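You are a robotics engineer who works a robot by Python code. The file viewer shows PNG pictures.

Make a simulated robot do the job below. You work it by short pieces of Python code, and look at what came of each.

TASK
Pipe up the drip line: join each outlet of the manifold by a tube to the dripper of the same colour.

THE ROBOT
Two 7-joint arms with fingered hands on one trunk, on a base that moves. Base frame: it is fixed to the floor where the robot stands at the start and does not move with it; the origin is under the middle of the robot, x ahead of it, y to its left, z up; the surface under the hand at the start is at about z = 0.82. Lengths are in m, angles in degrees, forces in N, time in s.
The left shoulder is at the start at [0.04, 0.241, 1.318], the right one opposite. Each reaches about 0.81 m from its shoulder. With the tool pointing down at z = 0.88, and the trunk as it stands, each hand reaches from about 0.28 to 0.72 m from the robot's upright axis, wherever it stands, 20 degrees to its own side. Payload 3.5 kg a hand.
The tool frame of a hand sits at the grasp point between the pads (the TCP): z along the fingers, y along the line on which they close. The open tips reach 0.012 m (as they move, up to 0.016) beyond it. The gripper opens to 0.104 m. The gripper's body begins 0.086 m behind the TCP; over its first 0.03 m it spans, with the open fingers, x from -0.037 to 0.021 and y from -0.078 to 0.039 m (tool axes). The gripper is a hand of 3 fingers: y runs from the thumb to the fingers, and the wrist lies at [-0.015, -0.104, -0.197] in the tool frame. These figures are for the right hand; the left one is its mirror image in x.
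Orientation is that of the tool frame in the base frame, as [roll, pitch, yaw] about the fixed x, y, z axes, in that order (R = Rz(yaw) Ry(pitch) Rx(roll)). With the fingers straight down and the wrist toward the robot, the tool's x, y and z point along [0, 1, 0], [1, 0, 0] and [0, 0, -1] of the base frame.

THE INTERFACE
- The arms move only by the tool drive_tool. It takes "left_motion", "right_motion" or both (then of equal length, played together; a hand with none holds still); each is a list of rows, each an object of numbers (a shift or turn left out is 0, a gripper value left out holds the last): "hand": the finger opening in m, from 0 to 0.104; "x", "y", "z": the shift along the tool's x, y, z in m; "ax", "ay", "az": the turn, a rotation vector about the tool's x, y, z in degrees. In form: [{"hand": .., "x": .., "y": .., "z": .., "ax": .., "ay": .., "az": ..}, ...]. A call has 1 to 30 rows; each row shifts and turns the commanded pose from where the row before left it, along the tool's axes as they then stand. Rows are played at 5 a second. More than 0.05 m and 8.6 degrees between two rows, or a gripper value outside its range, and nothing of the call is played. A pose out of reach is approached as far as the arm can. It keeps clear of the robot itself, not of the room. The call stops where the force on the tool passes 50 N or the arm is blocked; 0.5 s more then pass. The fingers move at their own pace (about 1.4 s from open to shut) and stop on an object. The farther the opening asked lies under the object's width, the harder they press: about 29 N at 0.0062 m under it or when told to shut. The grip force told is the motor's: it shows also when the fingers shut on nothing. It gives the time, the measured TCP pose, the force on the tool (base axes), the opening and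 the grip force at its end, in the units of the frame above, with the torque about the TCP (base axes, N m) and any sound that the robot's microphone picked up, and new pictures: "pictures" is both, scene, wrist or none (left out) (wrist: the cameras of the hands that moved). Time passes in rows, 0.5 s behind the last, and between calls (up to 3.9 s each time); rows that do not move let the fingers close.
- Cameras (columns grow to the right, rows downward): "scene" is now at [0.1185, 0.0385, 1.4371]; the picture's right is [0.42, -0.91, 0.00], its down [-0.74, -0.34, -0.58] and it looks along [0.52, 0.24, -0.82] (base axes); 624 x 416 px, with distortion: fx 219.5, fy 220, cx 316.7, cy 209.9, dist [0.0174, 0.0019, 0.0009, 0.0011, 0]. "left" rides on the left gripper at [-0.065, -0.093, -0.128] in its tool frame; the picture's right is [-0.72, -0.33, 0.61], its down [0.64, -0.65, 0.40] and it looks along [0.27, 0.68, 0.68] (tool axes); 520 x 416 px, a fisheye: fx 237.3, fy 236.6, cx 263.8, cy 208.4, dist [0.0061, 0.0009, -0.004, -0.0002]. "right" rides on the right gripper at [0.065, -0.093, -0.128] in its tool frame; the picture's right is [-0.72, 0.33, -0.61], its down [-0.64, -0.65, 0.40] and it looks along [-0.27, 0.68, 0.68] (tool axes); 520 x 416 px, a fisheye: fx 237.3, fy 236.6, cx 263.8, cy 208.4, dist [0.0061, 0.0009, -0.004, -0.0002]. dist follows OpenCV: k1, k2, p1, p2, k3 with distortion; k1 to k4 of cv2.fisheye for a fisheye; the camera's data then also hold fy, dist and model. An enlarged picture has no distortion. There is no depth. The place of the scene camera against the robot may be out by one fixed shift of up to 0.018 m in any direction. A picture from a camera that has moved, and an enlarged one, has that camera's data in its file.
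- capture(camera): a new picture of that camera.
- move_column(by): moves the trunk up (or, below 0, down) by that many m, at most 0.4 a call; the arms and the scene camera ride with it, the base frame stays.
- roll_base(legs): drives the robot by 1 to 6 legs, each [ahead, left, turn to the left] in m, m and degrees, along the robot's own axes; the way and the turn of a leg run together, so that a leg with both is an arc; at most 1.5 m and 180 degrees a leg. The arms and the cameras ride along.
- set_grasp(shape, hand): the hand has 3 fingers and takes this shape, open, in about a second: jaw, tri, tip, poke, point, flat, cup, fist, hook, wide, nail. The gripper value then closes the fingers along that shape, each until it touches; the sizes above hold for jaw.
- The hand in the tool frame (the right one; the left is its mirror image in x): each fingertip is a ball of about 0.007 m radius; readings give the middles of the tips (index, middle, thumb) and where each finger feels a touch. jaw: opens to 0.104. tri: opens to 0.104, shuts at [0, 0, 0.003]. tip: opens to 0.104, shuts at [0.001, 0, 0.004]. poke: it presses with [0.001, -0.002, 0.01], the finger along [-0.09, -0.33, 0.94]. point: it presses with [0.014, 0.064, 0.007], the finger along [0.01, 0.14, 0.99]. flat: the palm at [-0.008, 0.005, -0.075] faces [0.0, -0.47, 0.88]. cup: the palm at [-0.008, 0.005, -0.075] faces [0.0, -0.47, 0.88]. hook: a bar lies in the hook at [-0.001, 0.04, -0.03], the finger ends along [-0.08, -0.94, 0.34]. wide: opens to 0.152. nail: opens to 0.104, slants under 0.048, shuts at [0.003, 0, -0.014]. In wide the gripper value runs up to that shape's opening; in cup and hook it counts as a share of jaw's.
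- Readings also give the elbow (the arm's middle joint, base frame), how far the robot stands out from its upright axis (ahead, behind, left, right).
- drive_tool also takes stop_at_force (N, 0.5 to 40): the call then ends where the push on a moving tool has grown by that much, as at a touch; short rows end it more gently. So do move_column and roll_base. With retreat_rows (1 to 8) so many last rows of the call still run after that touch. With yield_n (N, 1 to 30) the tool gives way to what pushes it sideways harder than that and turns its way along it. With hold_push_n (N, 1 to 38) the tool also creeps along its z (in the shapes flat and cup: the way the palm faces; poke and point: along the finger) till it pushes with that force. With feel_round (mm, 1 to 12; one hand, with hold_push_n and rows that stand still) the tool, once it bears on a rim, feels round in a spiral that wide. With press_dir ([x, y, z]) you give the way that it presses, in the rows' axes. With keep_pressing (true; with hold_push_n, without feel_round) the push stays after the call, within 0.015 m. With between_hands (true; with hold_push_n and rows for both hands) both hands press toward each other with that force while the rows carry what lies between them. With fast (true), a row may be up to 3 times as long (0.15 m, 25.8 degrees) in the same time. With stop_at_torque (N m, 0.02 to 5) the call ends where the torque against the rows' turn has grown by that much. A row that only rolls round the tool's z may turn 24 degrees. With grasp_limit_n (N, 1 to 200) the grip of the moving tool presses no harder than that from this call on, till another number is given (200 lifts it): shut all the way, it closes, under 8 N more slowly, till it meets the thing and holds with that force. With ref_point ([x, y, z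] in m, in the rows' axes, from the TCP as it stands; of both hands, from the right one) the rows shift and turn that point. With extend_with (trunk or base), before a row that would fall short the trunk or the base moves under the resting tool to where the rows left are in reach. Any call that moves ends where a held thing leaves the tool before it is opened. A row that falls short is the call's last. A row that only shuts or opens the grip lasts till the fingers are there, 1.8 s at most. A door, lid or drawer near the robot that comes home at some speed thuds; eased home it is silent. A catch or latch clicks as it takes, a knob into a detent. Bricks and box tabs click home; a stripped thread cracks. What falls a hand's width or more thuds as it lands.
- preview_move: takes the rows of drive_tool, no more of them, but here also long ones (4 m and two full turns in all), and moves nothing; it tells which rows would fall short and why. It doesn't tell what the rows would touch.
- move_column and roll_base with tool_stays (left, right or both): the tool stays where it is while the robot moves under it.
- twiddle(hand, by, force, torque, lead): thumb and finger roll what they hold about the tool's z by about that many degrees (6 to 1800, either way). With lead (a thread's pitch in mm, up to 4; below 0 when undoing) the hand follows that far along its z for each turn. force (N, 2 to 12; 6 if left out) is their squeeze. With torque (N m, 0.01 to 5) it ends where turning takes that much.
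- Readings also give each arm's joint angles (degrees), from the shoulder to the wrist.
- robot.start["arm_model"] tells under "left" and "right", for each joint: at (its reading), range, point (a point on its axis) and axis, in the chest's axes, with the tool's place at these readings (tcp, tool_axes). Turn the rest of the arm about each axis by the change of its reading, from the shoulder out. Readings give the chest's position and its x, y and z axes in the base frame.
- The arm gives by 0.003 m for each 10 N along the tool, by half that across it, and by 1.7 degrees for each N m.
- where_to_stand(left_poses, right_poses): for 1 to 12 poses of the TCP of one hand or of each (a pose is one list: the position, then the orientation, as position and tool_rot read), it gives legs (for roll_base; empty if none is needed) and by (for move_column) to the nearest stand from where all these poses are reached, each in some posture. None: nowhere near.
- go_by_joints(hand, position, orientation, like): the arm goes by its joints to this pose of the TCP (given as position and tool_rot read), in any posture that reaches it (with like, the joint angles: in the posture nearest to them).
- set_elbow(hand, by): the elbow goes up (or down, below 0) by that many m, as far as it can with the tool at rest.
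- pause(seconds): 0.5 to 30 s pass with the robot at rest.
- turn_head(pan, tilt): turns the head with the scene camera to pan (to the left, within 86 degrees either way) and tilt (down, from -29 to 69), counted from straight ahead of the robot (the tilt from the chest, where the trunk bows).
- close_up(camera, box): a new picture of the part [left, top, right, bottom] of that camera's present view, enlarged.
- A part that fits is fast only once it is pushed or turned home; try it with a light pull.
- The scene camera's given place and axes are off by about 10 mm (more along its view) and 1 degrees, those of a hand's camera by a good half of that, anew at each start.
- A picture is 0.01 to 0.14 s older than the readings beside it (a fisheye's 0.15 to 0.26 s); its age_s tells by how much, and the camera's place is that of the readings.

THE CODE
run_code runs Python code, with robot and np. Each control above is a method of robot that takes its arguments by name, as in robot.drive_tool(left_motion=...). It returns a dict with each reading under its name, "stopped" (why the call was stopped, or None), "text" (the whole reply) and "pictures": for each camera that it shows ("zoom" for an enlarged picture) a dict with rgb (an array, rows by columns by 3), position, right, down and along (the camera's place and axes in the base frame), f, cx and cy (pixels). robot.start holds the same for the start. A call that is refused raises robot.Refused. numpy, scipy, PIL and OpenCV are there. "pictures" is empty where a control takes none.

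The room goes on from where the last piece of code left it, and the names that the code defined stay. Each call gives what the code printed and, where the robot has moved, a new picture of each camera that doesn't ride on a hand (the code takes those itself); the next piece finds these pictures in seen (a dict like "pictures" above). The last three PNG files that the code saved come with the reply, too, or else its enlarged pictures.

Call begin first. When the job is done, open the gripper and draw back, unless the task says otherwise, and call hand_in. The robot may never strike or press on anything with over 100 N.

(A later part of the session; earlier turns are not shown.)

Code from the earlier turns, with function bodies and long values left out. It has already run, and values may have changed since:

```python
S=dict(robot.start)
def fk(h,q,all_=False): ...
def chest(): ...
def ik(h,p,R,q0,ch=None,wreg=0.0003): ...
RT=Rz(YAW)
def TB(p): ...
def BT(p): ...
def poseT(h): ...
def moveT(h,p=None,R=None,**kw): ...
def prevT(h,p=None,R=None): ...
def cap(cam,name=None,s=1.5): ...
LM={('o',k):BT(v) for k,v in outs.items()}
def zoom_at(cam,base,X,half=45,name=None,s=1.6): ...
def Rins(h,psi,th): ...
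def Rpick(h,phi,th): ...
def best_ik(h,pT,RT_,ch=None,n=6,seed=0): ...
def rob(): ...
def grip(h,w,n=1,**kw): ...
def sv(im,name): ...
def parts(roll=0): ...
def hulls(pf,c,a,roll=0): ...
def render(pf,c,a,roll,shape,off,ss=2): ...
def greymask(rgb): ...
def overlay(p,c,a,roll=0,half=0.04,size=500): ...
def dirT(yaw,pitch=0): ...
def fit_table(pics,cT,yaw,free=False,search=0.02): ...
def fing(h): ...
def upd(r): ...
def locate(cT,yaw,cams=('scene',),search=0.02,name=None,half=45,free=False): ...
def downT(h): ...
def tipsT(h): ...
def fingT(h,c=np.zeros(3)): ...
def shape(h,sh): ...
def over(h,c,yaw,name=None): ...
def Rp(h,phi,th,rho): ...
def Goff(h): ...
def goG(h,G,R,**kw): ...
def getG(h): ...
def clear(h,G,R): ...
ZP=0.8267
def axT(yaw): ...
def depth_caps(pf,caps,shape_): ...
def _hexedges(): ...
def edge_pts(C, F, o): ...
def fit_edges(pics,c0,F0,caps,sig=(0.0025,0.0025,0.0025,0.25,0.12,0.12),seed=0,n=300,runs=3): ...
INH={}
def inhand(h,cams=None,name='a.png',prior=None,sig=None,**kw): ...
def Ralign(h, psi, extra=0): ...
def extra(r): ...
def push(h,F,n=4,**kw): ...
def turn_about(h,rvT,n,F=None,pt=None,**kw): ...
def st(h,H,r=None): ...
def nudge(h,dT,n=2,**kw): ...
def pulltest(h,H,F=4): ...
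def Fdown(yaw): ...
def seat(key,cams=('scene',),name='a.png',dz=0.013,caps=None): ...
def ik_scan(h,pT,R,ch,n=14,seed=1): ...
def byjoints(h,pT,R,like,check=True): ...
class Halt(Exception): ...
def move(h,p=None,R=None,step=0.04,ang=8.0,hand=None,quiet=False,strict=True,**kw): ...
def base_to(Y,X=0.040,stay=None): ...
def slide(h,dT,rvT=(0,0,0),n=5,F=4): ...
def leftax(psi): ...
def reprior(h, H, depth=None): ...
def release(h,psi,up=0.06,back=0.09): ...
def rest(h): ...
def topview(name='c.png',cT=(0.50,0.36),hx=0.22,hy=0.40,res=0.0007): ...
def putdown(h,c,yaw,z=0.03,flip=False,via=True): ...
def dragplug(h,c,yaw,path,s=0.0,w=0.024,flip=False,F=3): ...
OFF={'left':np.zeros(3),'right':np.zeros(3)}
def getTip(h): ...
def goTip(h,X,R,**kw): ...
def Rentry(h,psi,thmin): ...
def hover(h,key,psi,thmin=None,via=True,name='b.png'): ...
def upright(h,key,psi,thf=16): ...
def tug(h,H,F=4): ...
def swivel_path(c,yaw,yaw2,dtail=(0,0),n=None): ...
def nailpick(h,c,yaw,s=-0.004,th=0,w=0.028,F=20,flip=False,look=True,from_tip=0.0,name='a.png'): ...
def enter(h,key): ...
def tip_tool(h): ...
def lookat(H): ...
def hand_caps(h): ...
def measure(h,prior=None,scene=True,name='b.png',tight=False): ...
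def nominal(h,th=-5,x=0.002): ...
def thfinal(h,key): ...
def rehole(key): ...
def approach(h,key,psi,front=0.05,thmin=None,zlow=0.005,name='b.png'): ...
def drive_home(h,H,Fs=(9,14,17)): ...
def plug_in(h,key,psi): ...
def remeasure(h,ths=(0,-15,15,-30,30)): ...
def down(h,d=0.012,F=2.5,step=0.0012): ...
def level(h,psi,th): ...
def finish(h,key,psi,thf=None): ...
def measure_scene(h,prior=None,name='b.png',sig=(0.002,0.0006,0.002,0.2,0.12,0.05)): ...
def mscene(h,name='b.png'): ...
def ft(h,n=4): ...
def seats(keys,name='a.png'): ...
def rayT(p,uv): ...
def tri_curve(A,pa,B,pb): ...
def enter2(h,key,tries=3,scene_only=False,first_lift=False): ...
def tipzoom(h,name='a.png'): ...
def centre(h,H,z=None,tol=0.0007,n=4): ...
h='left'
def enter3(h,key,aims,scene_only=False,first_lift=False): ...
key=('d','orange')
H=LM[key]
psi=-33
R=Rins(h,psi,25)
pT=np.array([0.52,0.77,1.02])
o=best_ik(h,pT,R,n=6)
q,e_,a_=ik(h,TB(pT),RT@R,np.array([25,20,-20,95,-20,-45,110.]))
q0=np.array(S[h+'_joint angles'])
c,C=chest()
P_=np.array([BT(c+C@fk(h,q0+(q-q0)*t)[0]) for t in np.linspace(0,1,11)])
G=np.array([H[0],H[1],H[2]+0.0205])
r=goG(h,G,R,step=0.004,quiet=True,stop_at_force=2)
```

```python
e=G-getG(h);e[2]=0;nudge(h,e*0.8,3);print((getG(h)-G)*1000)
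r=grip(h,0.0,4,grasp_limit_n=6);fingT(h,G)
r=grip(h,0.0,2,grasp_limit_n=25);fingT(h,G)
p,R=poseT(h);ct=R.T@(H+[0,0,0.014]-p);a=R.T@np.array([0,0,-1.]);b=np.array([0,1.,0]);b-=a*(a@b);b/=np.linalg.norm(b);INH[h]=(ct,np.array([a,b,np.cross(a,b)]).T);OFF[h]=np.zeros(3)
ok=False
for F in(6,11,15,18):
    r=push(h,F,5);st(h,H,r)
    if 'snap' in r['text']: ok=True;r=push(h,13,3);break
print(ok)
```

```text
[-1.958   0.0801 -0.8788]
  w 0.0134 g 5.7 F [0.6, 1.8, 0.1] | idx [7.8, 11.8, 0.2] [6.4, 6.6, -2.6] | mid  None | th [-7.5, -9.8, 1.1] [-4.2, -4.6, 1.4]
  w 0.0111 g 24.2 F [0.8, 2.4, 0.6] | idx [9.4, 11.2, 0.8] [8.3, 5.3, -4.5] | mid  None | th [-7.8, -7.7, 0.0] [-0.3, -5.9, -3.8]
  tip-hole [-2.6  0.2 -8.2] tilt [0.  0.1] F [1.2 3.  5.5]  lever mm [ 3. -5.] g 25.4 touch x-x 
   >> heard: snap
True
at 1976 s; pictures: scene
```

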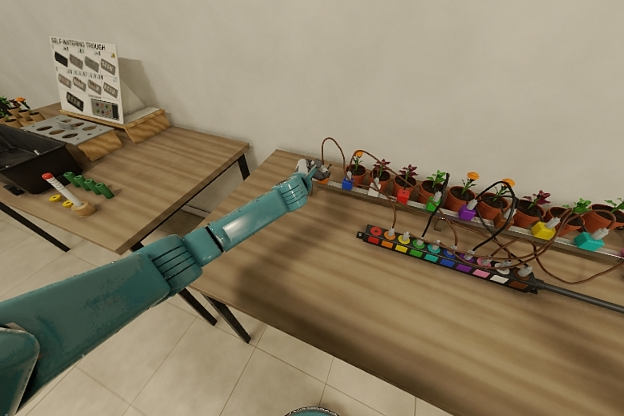

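```python
r=push(h,13,4);st(h,H,r)
release(h,psi);rest(h);r=upd(robot.move_column(by=-0.005))
seats([key,('d','blue'),('d','white'),('o','orange')])
lookat(np.array([0.68,0.5,0]))
V1=zoom_at('scene',cap('scene'),TB(np.array([0.67,0.50,0.93])),80,'b.png');print(rob())
```

```text
tip-hole [ -2.6   0.2 -11.3] tilt [0.4 0. ] F [ 0.2  3.2 12.7]  lever mm [10.  1.] g 24.9 touch x-x 
left: p=[0.2892, 0.8948, 1.0987] rpy=[179.8, 24.7, 127.0] F=[0.4, 1.0, 0.2] w=0.0319 g=0.0 q=[52.3, 87.7, -33.2, 131.6, 68.4, -67.0, 80.6]
('d', 'orange') centre-hole [ 0.1  0.1 12.4] gap 0.4 tilt [ 1.  -0.4] vertex 27 [0.512, 0.532, 0.527]
('d', 'blue') centre-hole [-0.5  1.  11. ] gap -1.0 tilt [1.7 0.6] vertex 37 [0.401, 0.409, 0.417]
('d', 'white') centre-hole [-0.4  0.8 11.1] gap -0.9 tilt [-0.7 -2.1] vertex 8 [0.418, 0.418, 0.397]
('o', 'orange') centre-hole [-0.5  0.3 12.5] gap 0.5 tilt [2.3 0.8] vertex 16 [0.473, 0.483, 0.442]
(array([0.0604, 0.4849, 1.2157]), np.float64(-0.14225416644369204))
at 1987 s; pictures: scene, a.png, b.png
```

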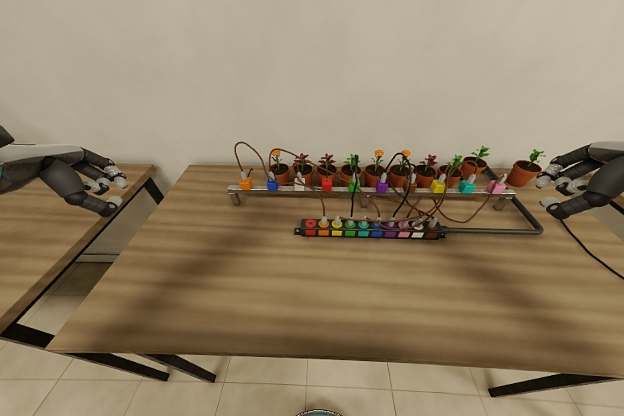

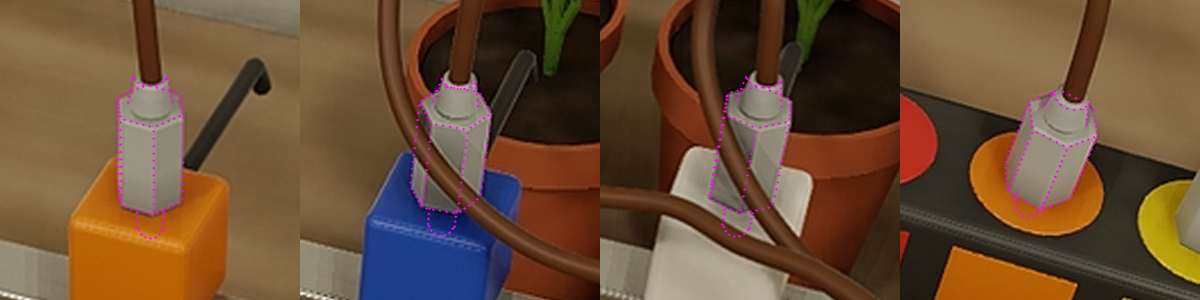

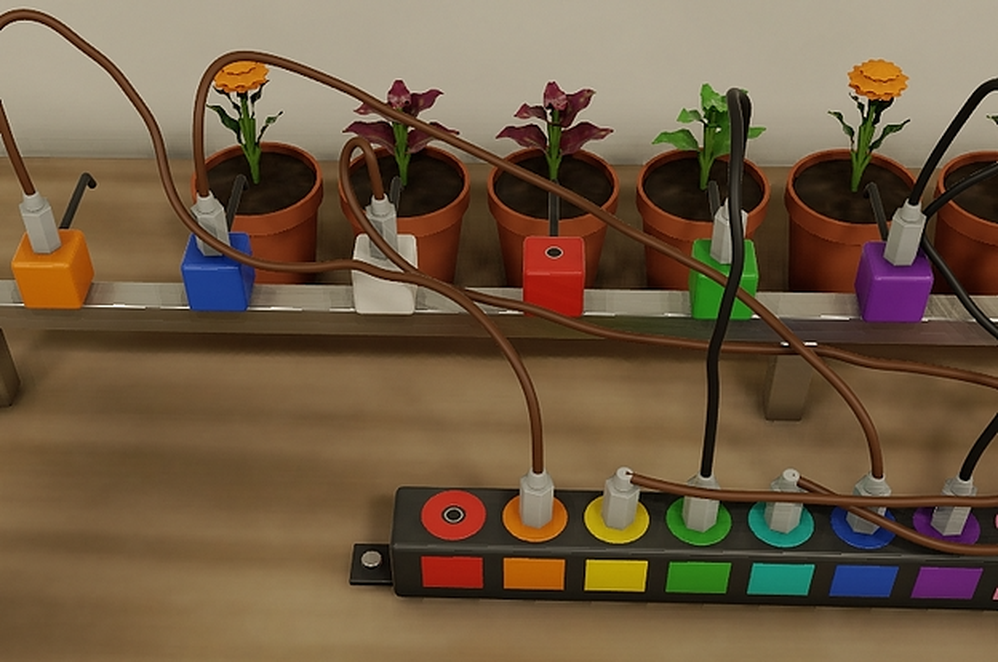

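```python
rehole(('d','red'));rehole(('o','red'))
h='right';base_to(-0.12,0.03);lookat(np.array([0.45,-0.28,0]))
f4=locate([0.366,-0.287],-160)
print(S[h+'_joint angles'],prevT(h,np.array([0.366,-0.287,ZP+0.07]),Rpick(h,20,0))['text'][:100])
nailpick(h,f4['c'],f4['yaw'],s=-0.003,F=14,flip=True)
goG(h,getG(h)+[-0.01,0.03,0.025],poseT(h)[1],step=0.015,quiet=True)
goG(h,[0.36,-0.14,0.865],Rpick(h,-40,0),step=0.015,ang=6,quiet=True)
putdown(h,[0.39,0.02],97,flip=True)
rest(h)
topview('c.png',(0.55,-0.05),0.28,0.30,0.0008)
```

```text
hole ('d', 'red') [0.3 0.4 0. ] 0.89
hole ('o', 'red') [0.9 0.3 0. ] 0.88
base (array([ 0.0316, -0.1171,  1.2156]), np.float64(0.03429725473259104))
plug [ 0.3664 -0.2875  0.8267] yaw -160.8 score 0.81
[33.6, 79.6, -7.8, 131.0, 68.0, -76.2, 76.7] every row is in reach
right fingertips at the last pose, as now bent (base frame): [[0.404, -0.186, 
plug [ 0.3669 -0.2865  0.8267] yaw -161.3 score 0.68
  w 0.0268 g 0.2 F [-0.2, -0.2, 0.7] | idx [-2.7, 22.5, 1.0] [-4.6, 17.7, -7.8] | mid  None | th [11.2, -17.8, 2.1] None
  w 0.0092 g 14.2 F [0.3, -0.4, 0.2] | idx [-3.4, 9.1, -0.9] [-2.3, 5.6, 0.4] | mid  None | th [3.4, -12.9, 0.7] [2.7, -8.8, -0.7]
right: p=[0.5535, -0.3399, 1.1017] rpy=[180.0, -25.2, 77.0] F=[0.3, -0.3, 0.3] w=0.0301 g=0.1 q=[61.3, 79.6, -38.4, 125.1, 67.5, -72.5, 77.1]
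at 2025 s; pictures: scene, a.png, c.png
```

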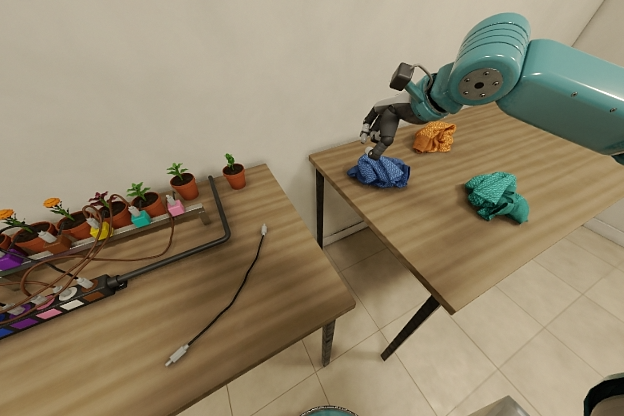

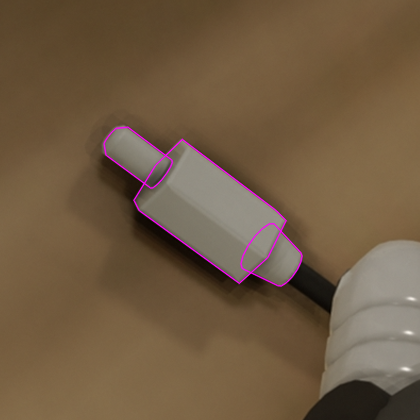

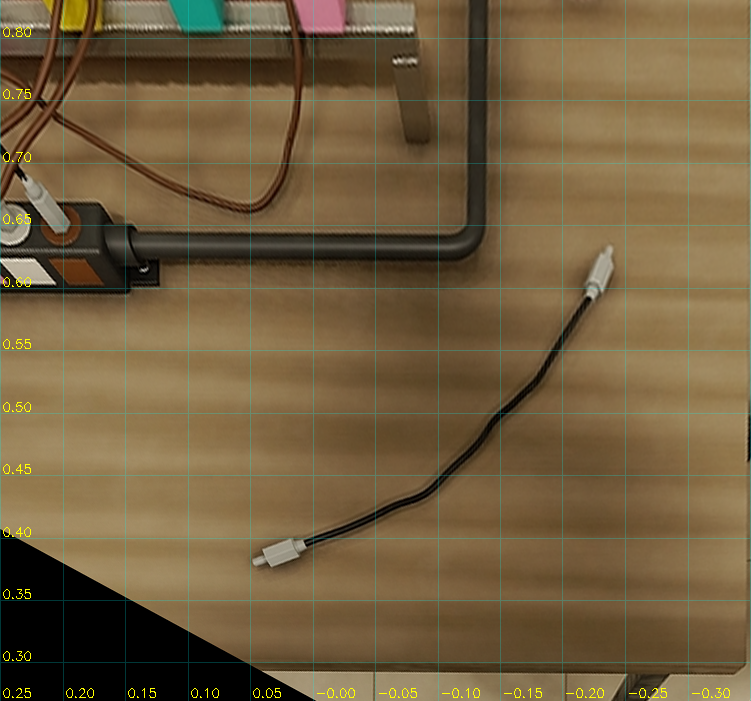

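```python
h='left';key=('o','red');psi=-33
base_to(-0.18,0.03);lookat(np.array([0.45,0.03,0]))
f=locate([0.388,0.025],108)
nailpick(h,f['c'],f['yaw'],s=-0.0055,F=14)
goG(h,getG(h)+[0.0,0.02,0.05],poseT(h)[1],step=0.015,quiet=True)
goG(h,[0.39,0.08,0.89],Rins(h,-65,50),step=0.02,ang=6)
base_to(0.279,0.06);H=LM[key];lookat(H);rehole(key)
goG(h,[0.50,0.53,0.92],Rins(h,-50,25),step=0.02,ang=6)
approach(h,key,psi,thmin=4);H=LM[key]
z=zoom_at('scene',cap('scene'),TB(np.array([0.60,0.43,0.90])),95,'c.png')
```

```text
base (array([ 0.0309, -0.1793,  1.2162]), np.float64(0.03309413223712809))
plug [0.3849 0.0265 0.8267] yaw 110.6 score 0.87
plug [0.3864 0.0276 0.8267] yaw 110.6 score 0.78
  w 0.0279 g 0.0 F [-0.1, 0.2, -0.3] | idx [21.7, 1.4, 0.5] None | mid  None | th [-18.7, -14.1, 1.7] None
  w 0.0087 g 14.3 F [0.6, 0.2, 0.2] | idx [10.2, 2.1, -1.8] [6.2, 0.8, 0.6] | mid  None | th [-13.1, -5.0, -0.0] [-8.3, -2.9, -2.6]
left: p=[0.3697, 0.1517, 0.8781] rpy=[-179.9, 40.0, 127.2] F=[0.2, 0.3, -1.1] w=0.0077 g=13.8 q=[7.6, 76.6, -42.7, 132.2, -2.6, -38.8, 126.5]
base (array([0.0601, 0.2762, 1.2176]), np.float64(0.2096144680769747))
hole ('o', 'red') [-1.1  0.3  0. ] 0.89
left: p=[0.3894, 0.6132, 0.9132] rpy=[179.7, 64.8, 142.0] F=[-0.3, 1.6, -0.5] w=0.0076 g=14.1 q=[3.7, 56.8, -30.8, 121.4, -20.6, -34.2, 146.6]
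hole not seen ('o', 'red')
in hand [  4.2  -0.9 -14.9] theta -6.9 side 1.9 [0.466, 0.458, 0.455, 0.453] 
in hand [  2.7  -1.2 -13.9] theta -4.9 side -2.2 [0.465, 0.465, 0.464, 0.459]  scene off [ 0.6 -0.5  0.4] [0.501, 0.501]
  tip-hole [ 0.6 -2.3  6.9] tilt [-9.9  1.4] F [ 0.5  0.7 -0.4]  g 13.9 touch x-x 
  q [12.4, 7.2, -6.4, 86.1, -53.7, -11.3, 150.8] elbow [0.1346 0.5555 0.9177]
at 2061 s; pictures: scene, a.png, b.png, c.png
```

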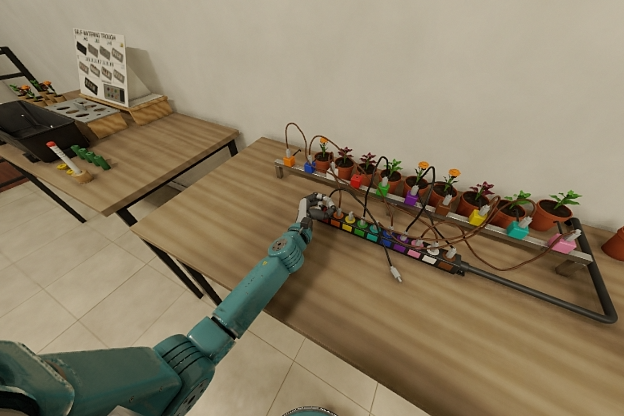

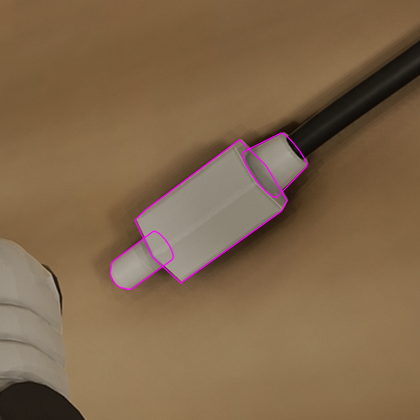

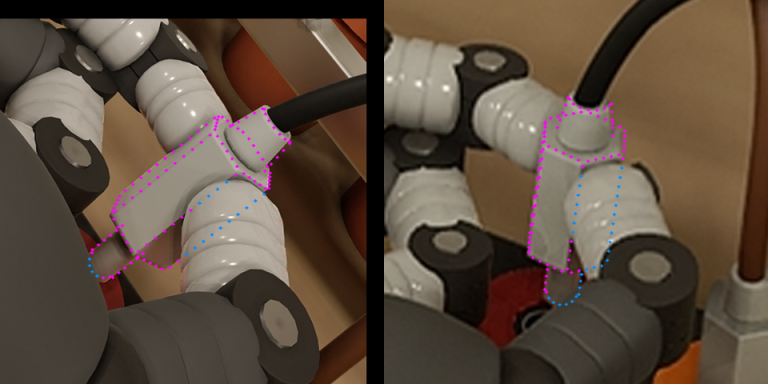

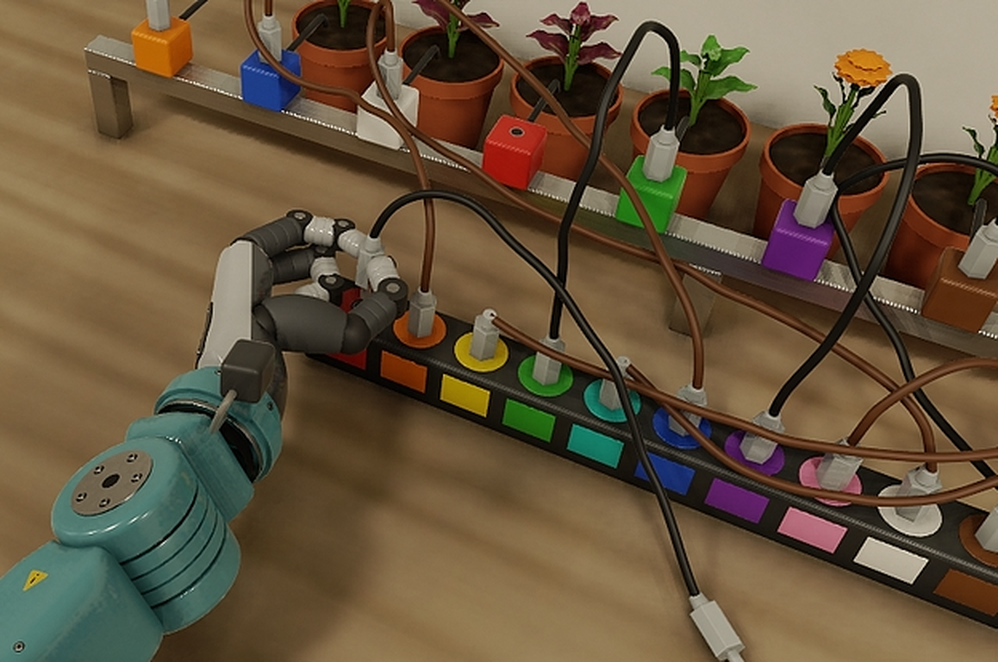

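```python
ok=enter3(h,key,[(0,0.3),(0,0.5),(1,0)]);print(ok)
if ok: ok=finish(h,key,psi,thf=19)
f=seat(key,('scene',))
```

```text
tip-hole [ 0.1 -0.4  3.2] tilt [-9.8  1.3] F [ 1.5 -0.2 -0.5]  g 13.8 touch x-x 
  tip-hole [ 0.9  0.7 -5.9] tilt [-9.7  1.4] F [ 0.4 -1.4  3.9]  lever mm [-2. 17.] g 13.9 touch x-x 
in hand [  3.4  -1.1 -12.7] theta -5.6 side -2.6 [0.49, 0.49, 0.477, 0.475]  scene off [0.9 0.3 1. ] [0.473, 0.473]
  tip-hole [ 2.   1.  -6.1] tilt [-10.5   1.4] F [ 0.4 -1.4  3.9]  lever mm [-3. 16.] g 13.9 touch x-x 
True
  tip-hole [-2.6  0.5 -4.9] tilt [-14.1   3.5] F [ 1.3 -0.5  2.6]  lever mm [5. 1.] g 14.1 touch x-x 
  tip-hole [ 2.5 -0.4 -6.5] tilt [-0.  0.] F [ 2.4 -1.   2.8]  lever mm [-0.  1.] g 14.0 touch x-x 
  tip-hole [ 3.5 -1.2 -7.5] tilt [-0.  -0.3] F [ 3.9 -1.7  8. ]  lever mm [0. 5.] g 25.0 touch x-x 
  tip-hole [  4.1  -0.  -14.5] tilt [ 0.1 -0.2] F [ 3.9 -1.9  8.5]  lever mm [-5.  8.] g 25.1 touch xxx 
   >> heard: snap
SNAP
('o', 'red') centre-hole [ 0.1 -0.2 11.7] gap -0.3 tilt [-2.1  0. ] vertex 27 [0.392, 0.413, 0.41]
at 2073 s; pictures: scene, b.png, a.png
```

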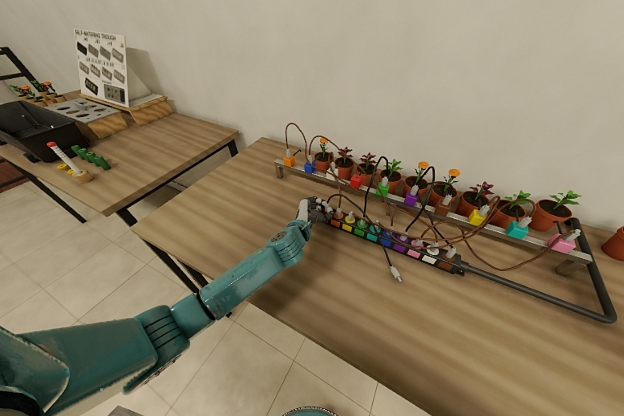

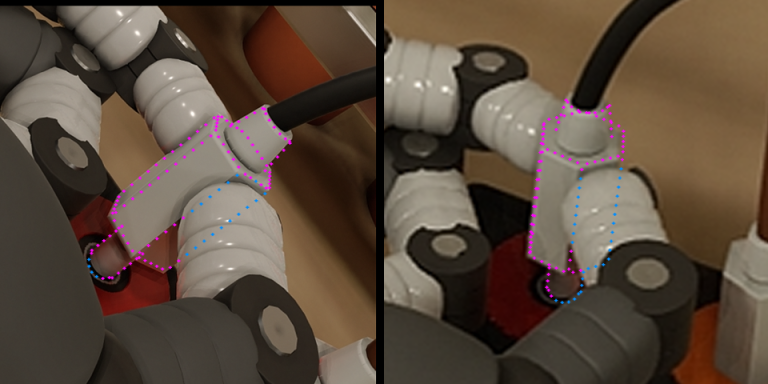

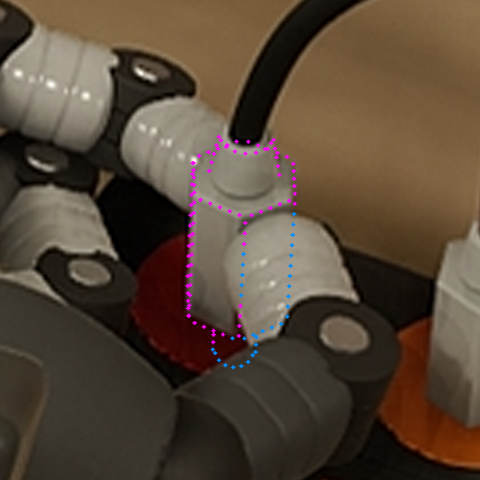

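```python
release(h,psi);rest(h);seats([key,('o','orange')])
lookat(np.array([0.55,0.3,0]))
topview('c.png',(0.56,0.40),0.15,0.25,0.0007)
base_to(0.714,0.06);lookat(np.array([0.66,0.45,0]));rehole(('d','red'));rehole(('d','red'))
V2=zoom_at('scene',cap('scene'),TB(np.array([0.65,0.46,0.92])),85,'b.png')
```

```text
left: p=[0.3323, 0.6929, 1.1016] rpy=[179.7, 25.1, 126.8] F=[-0.3, -0.3, 1.1] w=0.0328 g=0.0 q=[35.0, 82.2, -11.2, 131.5, 68.2, -73.3, 78.1]
('o', 'red') centre-hole [ 0.  -0.4 12.3] gap 0.3 tilt [-2.8  2.1] vertex 24 [0.54, 0.557, 0.55]
('o', 'orange') centre-hole [-0.2 -0.3 11.3] gap -0.7 tilt [0.  1.4] vertex 16 [0.471, 0.48, 0.463]
base (array([0.0597, 0.7124, 1.2168]), np.float64(0.29909754825998824))
hole ('d', 'red') [ 1.  -0.6  0. ] 0.87
hole ('d', 'red') [ 0.4 -0.2  0. ] 0.89
at 2088 s; pictures: scene, a.png, c.png, b.png
```

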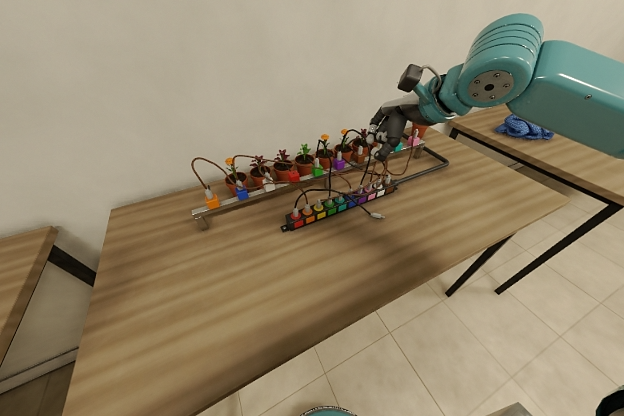

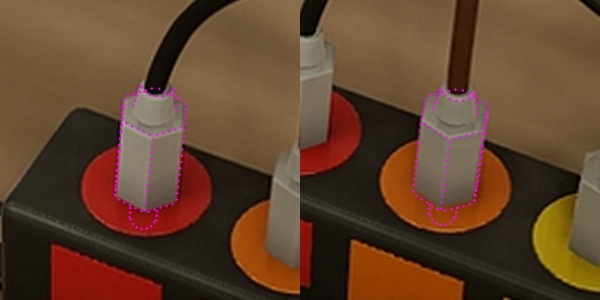

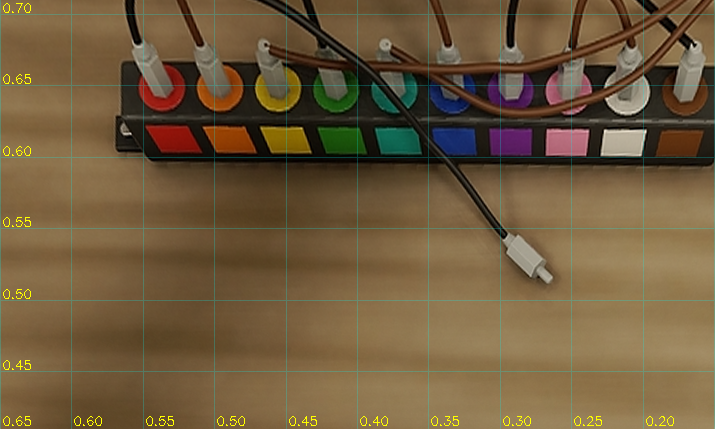

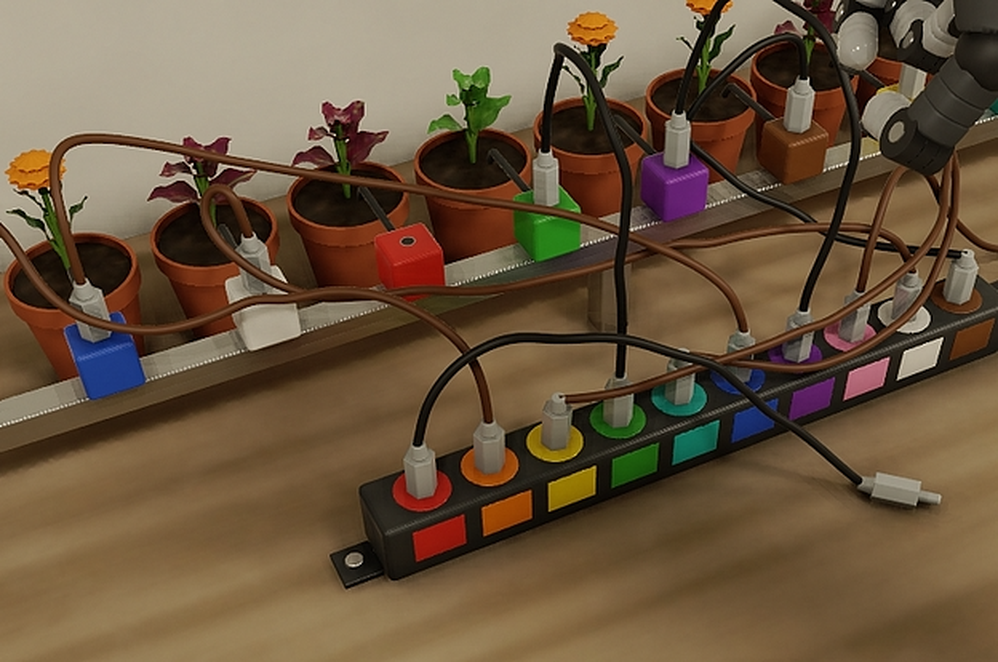

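```python
h='right';key=('d','red');psi=25;H=LM[key]
f=locate([0.53,0.28],-140)
nailpick(h,f['c'],f['yaw'],s=-0.0055,F=14)
goG(h,getG(h)+[-0.01,0.02,0.06],poseT(h)[1],step=0.012,quiet=True)
goG(h,[0.52,0.35,0.97],Rins(h,5,42),step=0.02,ang=6)
goG(h,[0.56,0.42,1.02],Rins(h,18,22),step=0.015,ang=6,quiet=True,stop_at_force=3)
goG(h,[0.62,0.46,1.03],Rins(h,psi,10),step=0.012,ang=6,quiet=True,stop_at_force=3)
upd(robot.pause(seconds=0.5));measure(h,prior=nominal(h),name='b.png');print(S[h+'_joint angles'],S[h+'_fingertips'])
z=zoom_at('scene',cap('scene'),TB(np.array([0.65,0.48,0.97])),75,'c.png')
```

```text
plug [0.5313 0.2797 0.8267] yaw -134.8 score 0.68
plug [0.5296 0.2831 0.8267] yaw -134.3 score 0.66
  w 0.0277 g 0.0 F [1.5, -0.1, 1.3] | idx [19.1, -11.5, 0.5] [19.4, -5.8, -5.6] | mid  None | th [-11.4, 17.7, 1.5] None
  w 0.0093 g 13.7 F [-0.8, 0.1, 0.5] | idx [8.1, -6.9, -1.3] [4.8, -3.6, 0.7] | mid  None | th [-10.1, 9.9, -0.6] [-5.5, 6.8, -0.9]
right: p=[0.4449, 0.4542, 0.9596] rpy=[-179.4, -47.9, 16.3] F=[-0.2, -0.2, -0.6] w=0.0087 g=13.5 q=[33.9, 57.1, -45.0, 125.6, 1.2, -97.3, 148.8]
in hand [ -4.3  -1.2 -12.3] theta -3.0 side -0.2 [0.474, 0.471, 0.47, 0.469]  scene off [ 0.2 -1.5  1.2] [0.432, 0.432]
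[31.8, 40.1, -39.9, 112.2, -26.4, -61.6, 155.2] [[0.003, 0.0106, -0.0135], [-0.009, -0.0026, -0.0583], [0.0034, -0.014, -0.0145]]
at 2115 s; pictures: scene, a.png, b.png, c.png
```

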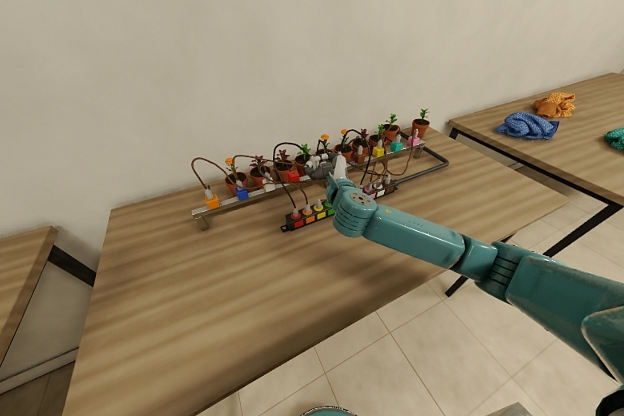

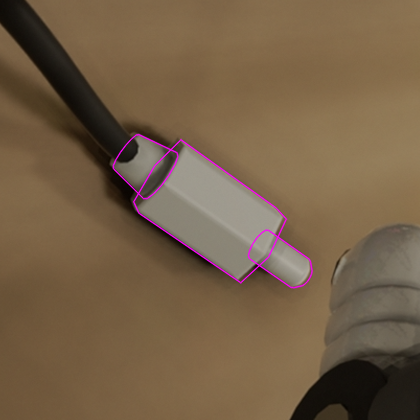

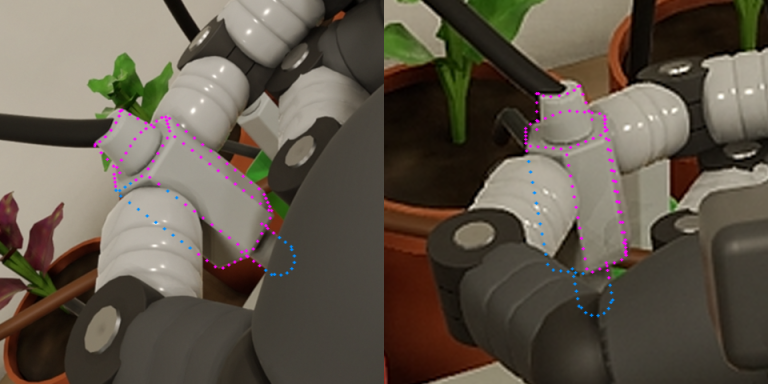

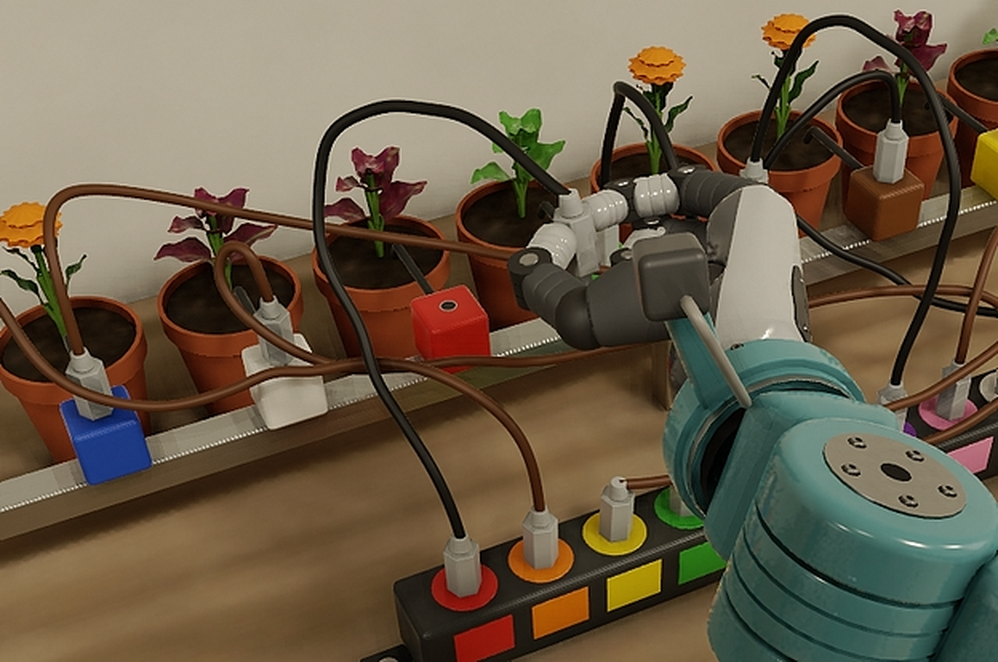

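```python
R,ex=Rentry(h,psi,3);print(ex)
r=goTip(h,H+[-0.04,0.008,0.06],R,step=0.010,ang=4,stop_at_force=3,quiet=True);st(h,H,r)
r=goTip(h,H+[-0.028,0.004,0.010],R,step=0.008,stop_at_force=3,quiet=True);st(h,H,r)
r=goTip(h,H+[-0.012,0.0,0.007],R,step=0.005,stop_at_force=3,quiet=True);st(h,H,r)
r=goTip(h,H+[0.0005,0,0.006],R,step=0.004,stop_at_force=3,quiet=True);upd(robot.pause(seconds=0.5));print(S[h+'_fingertips'],S[h+'_joint angles'])
measure(h,tight=True);st(h,H,r)
z=zoom_at('scene',cap('scene'),TB(np.array([0.69,0.48,0.95])),65,'a.png');sv(cap(h)['rgb'],'c.png')
```

```text
6.006900151121473
  tip-hole [-40.    8.1  58.8] tilt [-5.4 -2.3] F [-0.6  0.6  0.1]  g 14.1 touch x-x 
  tip-hole [-28.9   5.5  12.4] tilt [-5.3 -2.7] F [ 0.2 -0.2  0.3]  g 13.5 touch x-x 
  tip-hole [-11.7   0.8   6.1] tilt [-5.3 -2.7] F [ 0.3 -0.3  1. ]  g 13.9 touch x-x 
[[0.0046, 0.0103, -0.0136], [-0.009, -0.0026, -0.0583], [0.0023, -0.0134, -0.0144]] [36.0, 8.3, -17.0, 66.9, -62.4, -25.2, 165.5]
in hand [ -3.7  -0.9 -14.6] theta -1.3 side -0.8 [0.353, 0.353, 0.352, 0.352]  scene off [ 1.3 -2.1  2.8] [0.369, 0.369]
  tip-hole [-1.3 -2.2  8.3] tilt [-4.2 -1.2] F [-0.6 -0.2  0. ]  g 14.2 touch x-x
at 2124 s; pictures: scene, b.png, a.png, c.png
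```

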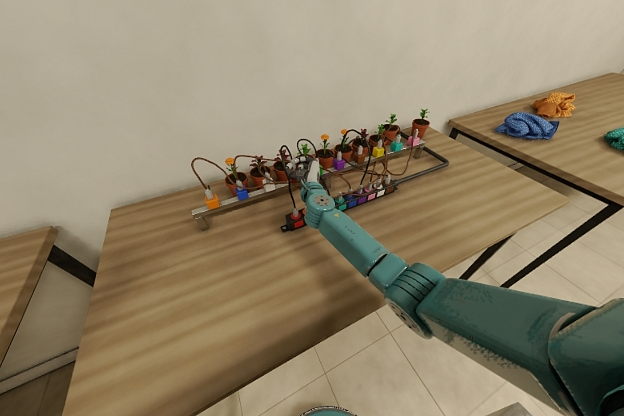

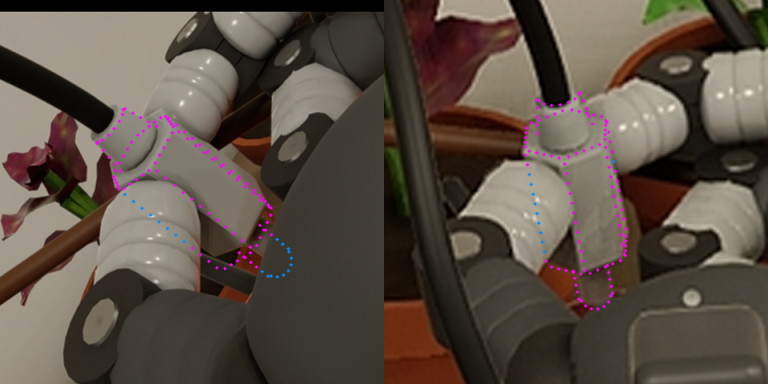

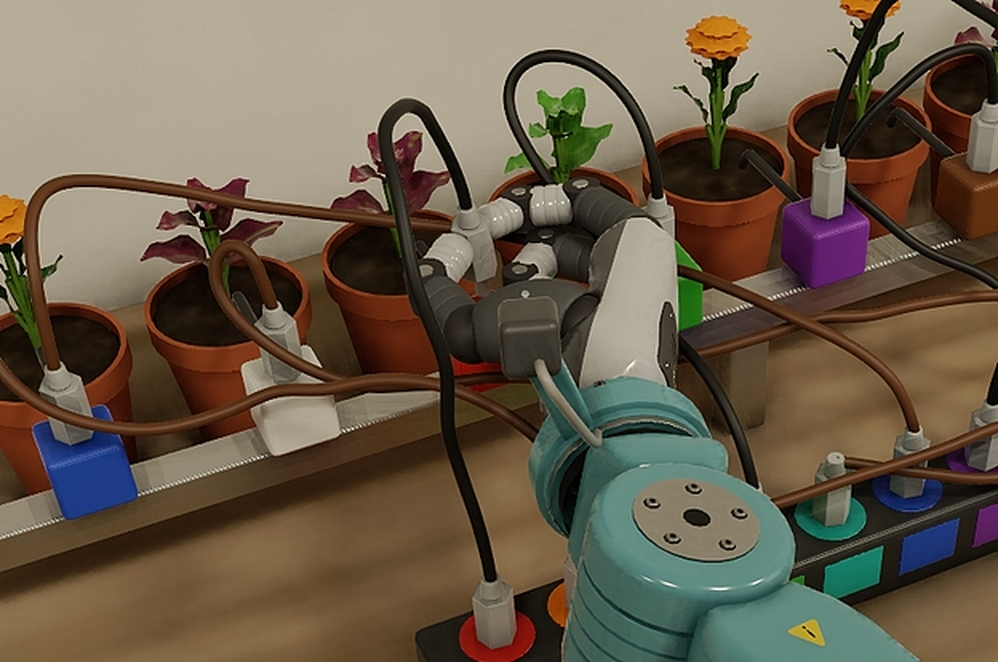

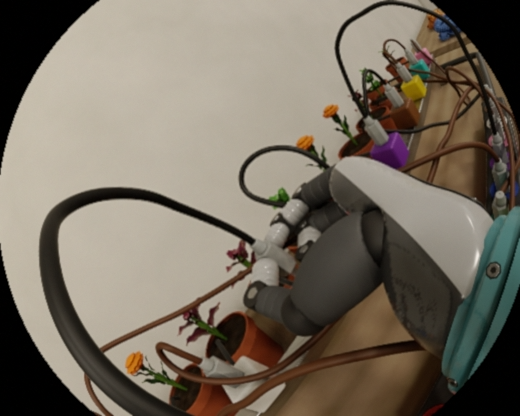

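```python
sc=remeasure(h,(0,5));st(h,H)
centre(h,H+[0.0008,-0.001,0],z=0.004)
r=down(h,0.016,2.0);r=push(h,3.5,4);st(h,H,r)
tipzoom(h);measure(h,tight=True);st(h,H)
```

```text
in hand [ -1.8  -0.5 -14.9] theta 0.4 side 5.6 [0.403, 0.401, 0.394, 0.375] 
in hand [ -1.   -0.6 -15.9] theta 2.6 side 3.2 [0.396, 0.385, 0.368, 0.365] 
in hand [ -1.1  -0.9 -16.1] theta 3.8 side 6.1 [0.423, 0.42, 0.418, 0.414]  scene off [ 0.4 -1.   1.1] [0.436, 0.436]
  tip-hole [-0.3 -3.4  9.3] tilt [ 3.3 -5.3] F [-0.6 -0.2  0. ]  g 14.2 touch x-x 
  tip-hole [3.3 1.4 2.6] tilt [ 3.3 -5.3] F [-0.4  1.  -0.4]  g 13.7 touch x-x 
  tip-hole [ 3.3 -0.1 -3.1] tilt [ 3.1 -5.5] F [-0.6  0.2  4.3]  lever mm [-12.  -3.] g 14.1 touch x-x 
in hand [ -1.5  -0.9 -13.4] theta -2.5 side 4.2 [0.451, 0.451, 0.451, 0.424]  scene off [-0.4 -2.3  0.5] [0.457, 0.456]
  tip-hole [ 2.3 -0.7 -4.2] tilt [-3.4 -6.4] F [-0.6  0.2  4.3]  lever mm [-11.  -2.] g 14.1 touch x-x
at 2131 s; pictures: scene, a.png, b.png
```

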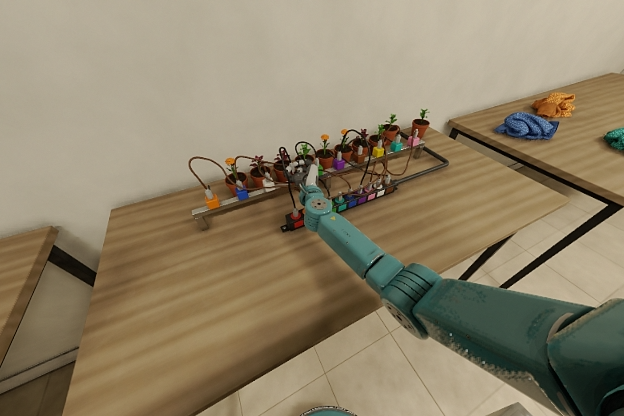

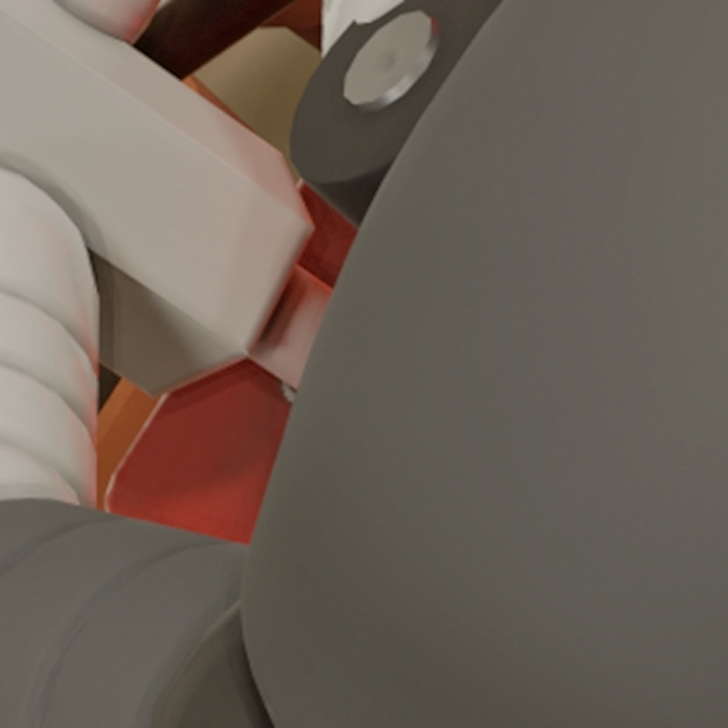

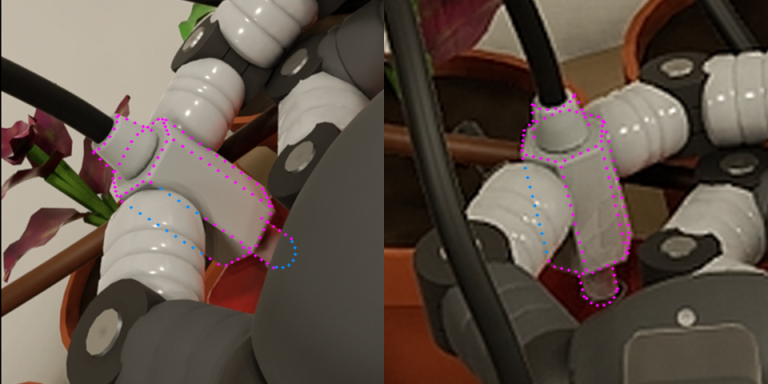

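```python
ok=finish(h,key,psi,thf=15)
f=seat(key,('scene',))
```

```text
tip-hole [-0.6 -2.  -4.1] tilt [-6.4 -7.6] F [0.3 1.1 3.4]  lever mm [ 2. -9.] g 14.3 touch x-x 
  tip-hole [ 2.   1.8 -6.2] tilt [ 0. -0.] F [1.6 2.9 4.6]  lever mm [  5. -10.] g 14.0 touch x-x 
  tip-hole [ 3.1  0.4 -7.9] tilt [ 0.  -0.1] F [1.6 0.3 8.5]  lever mm [ 6. -2.] g 25.0 touch x-x 
  tip-hole [  3.1   1.3 -10.4] tilt [ 0.2 -0.2] F [ 0.3  1.  12.8]  lever mm [ 1. -3.] g 25.1 touch x-x 
  tip-hole [  2.7  -0.2 -14.8] tilt [ 0.4 -0.3] F [ 1.1  1.1 13.3]  lever mm [ 0. -1.] g 24.8 touch x-x 
   >> heard: snap
SNAP
('d', 'red') centre-hole [-0.  -0.5 13.5] gap 1.5 tilt [-0.8 -3.4] vertex 32 [0.226, 0.227, 0.23]
at 2139 s; pictures: scene, a.png
```

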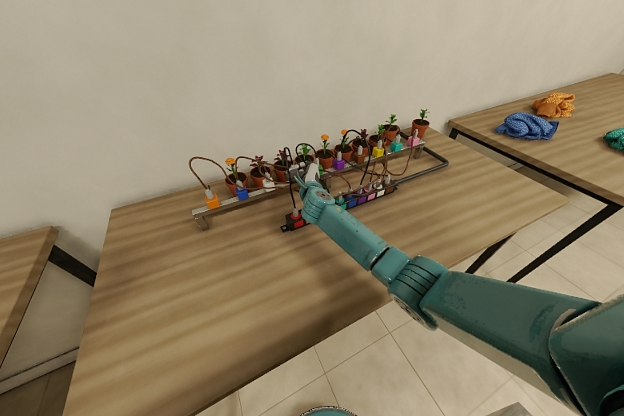

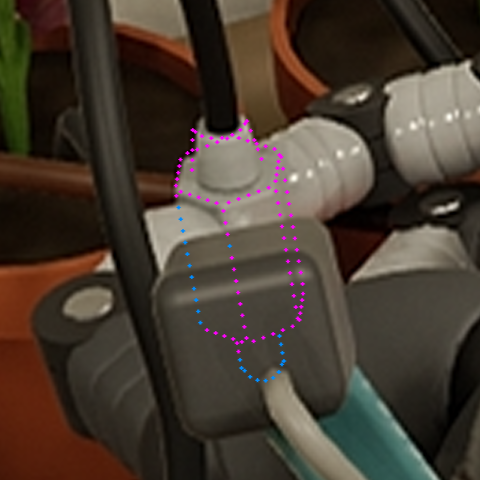

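```python
r=push(h,3,4);r=grip(h,0.032,3,grasp_limit_n=200);extra(r)
p,R=poseT(h);r=moveT(h,p-0.03*axT(psi)+[0,0,0.006],R,step=0.008,stop_at_force=3)
p,R=poseT(h);r=moveT(h,p+[-0.035,-0.012,0.025],R,step=0.008,stop_at_force=2.5)
z=zoom_at('scene',cap('scene'),TB(np.array([0.66,0.47,0.95])),70,'a.png');sv(cap(h)['rgb'],'b.png')
```

```text
right: p=[0.6081, 0.6057, 0.9384] rpy=[179.3, -75.1, 37.2] F=[0.3, 0.9, 0.1] w=0.0324 g=0.1 q=[32.1, 14.7, -21.0, 79.2, -35.4, -36.7, 138.9]
right: p=[0.5755, 0.587, 0.9625] rpy=[179.3, -75.1, 37.2] F=[-0.7, 0.0, -0.2] w=0.032 g=0.0 q=[26.8, 20.5, -21.2, 93.1, -28.8, -43.6, 135.1]
at 2146 s; pictures: scene, a.png, b.png
```

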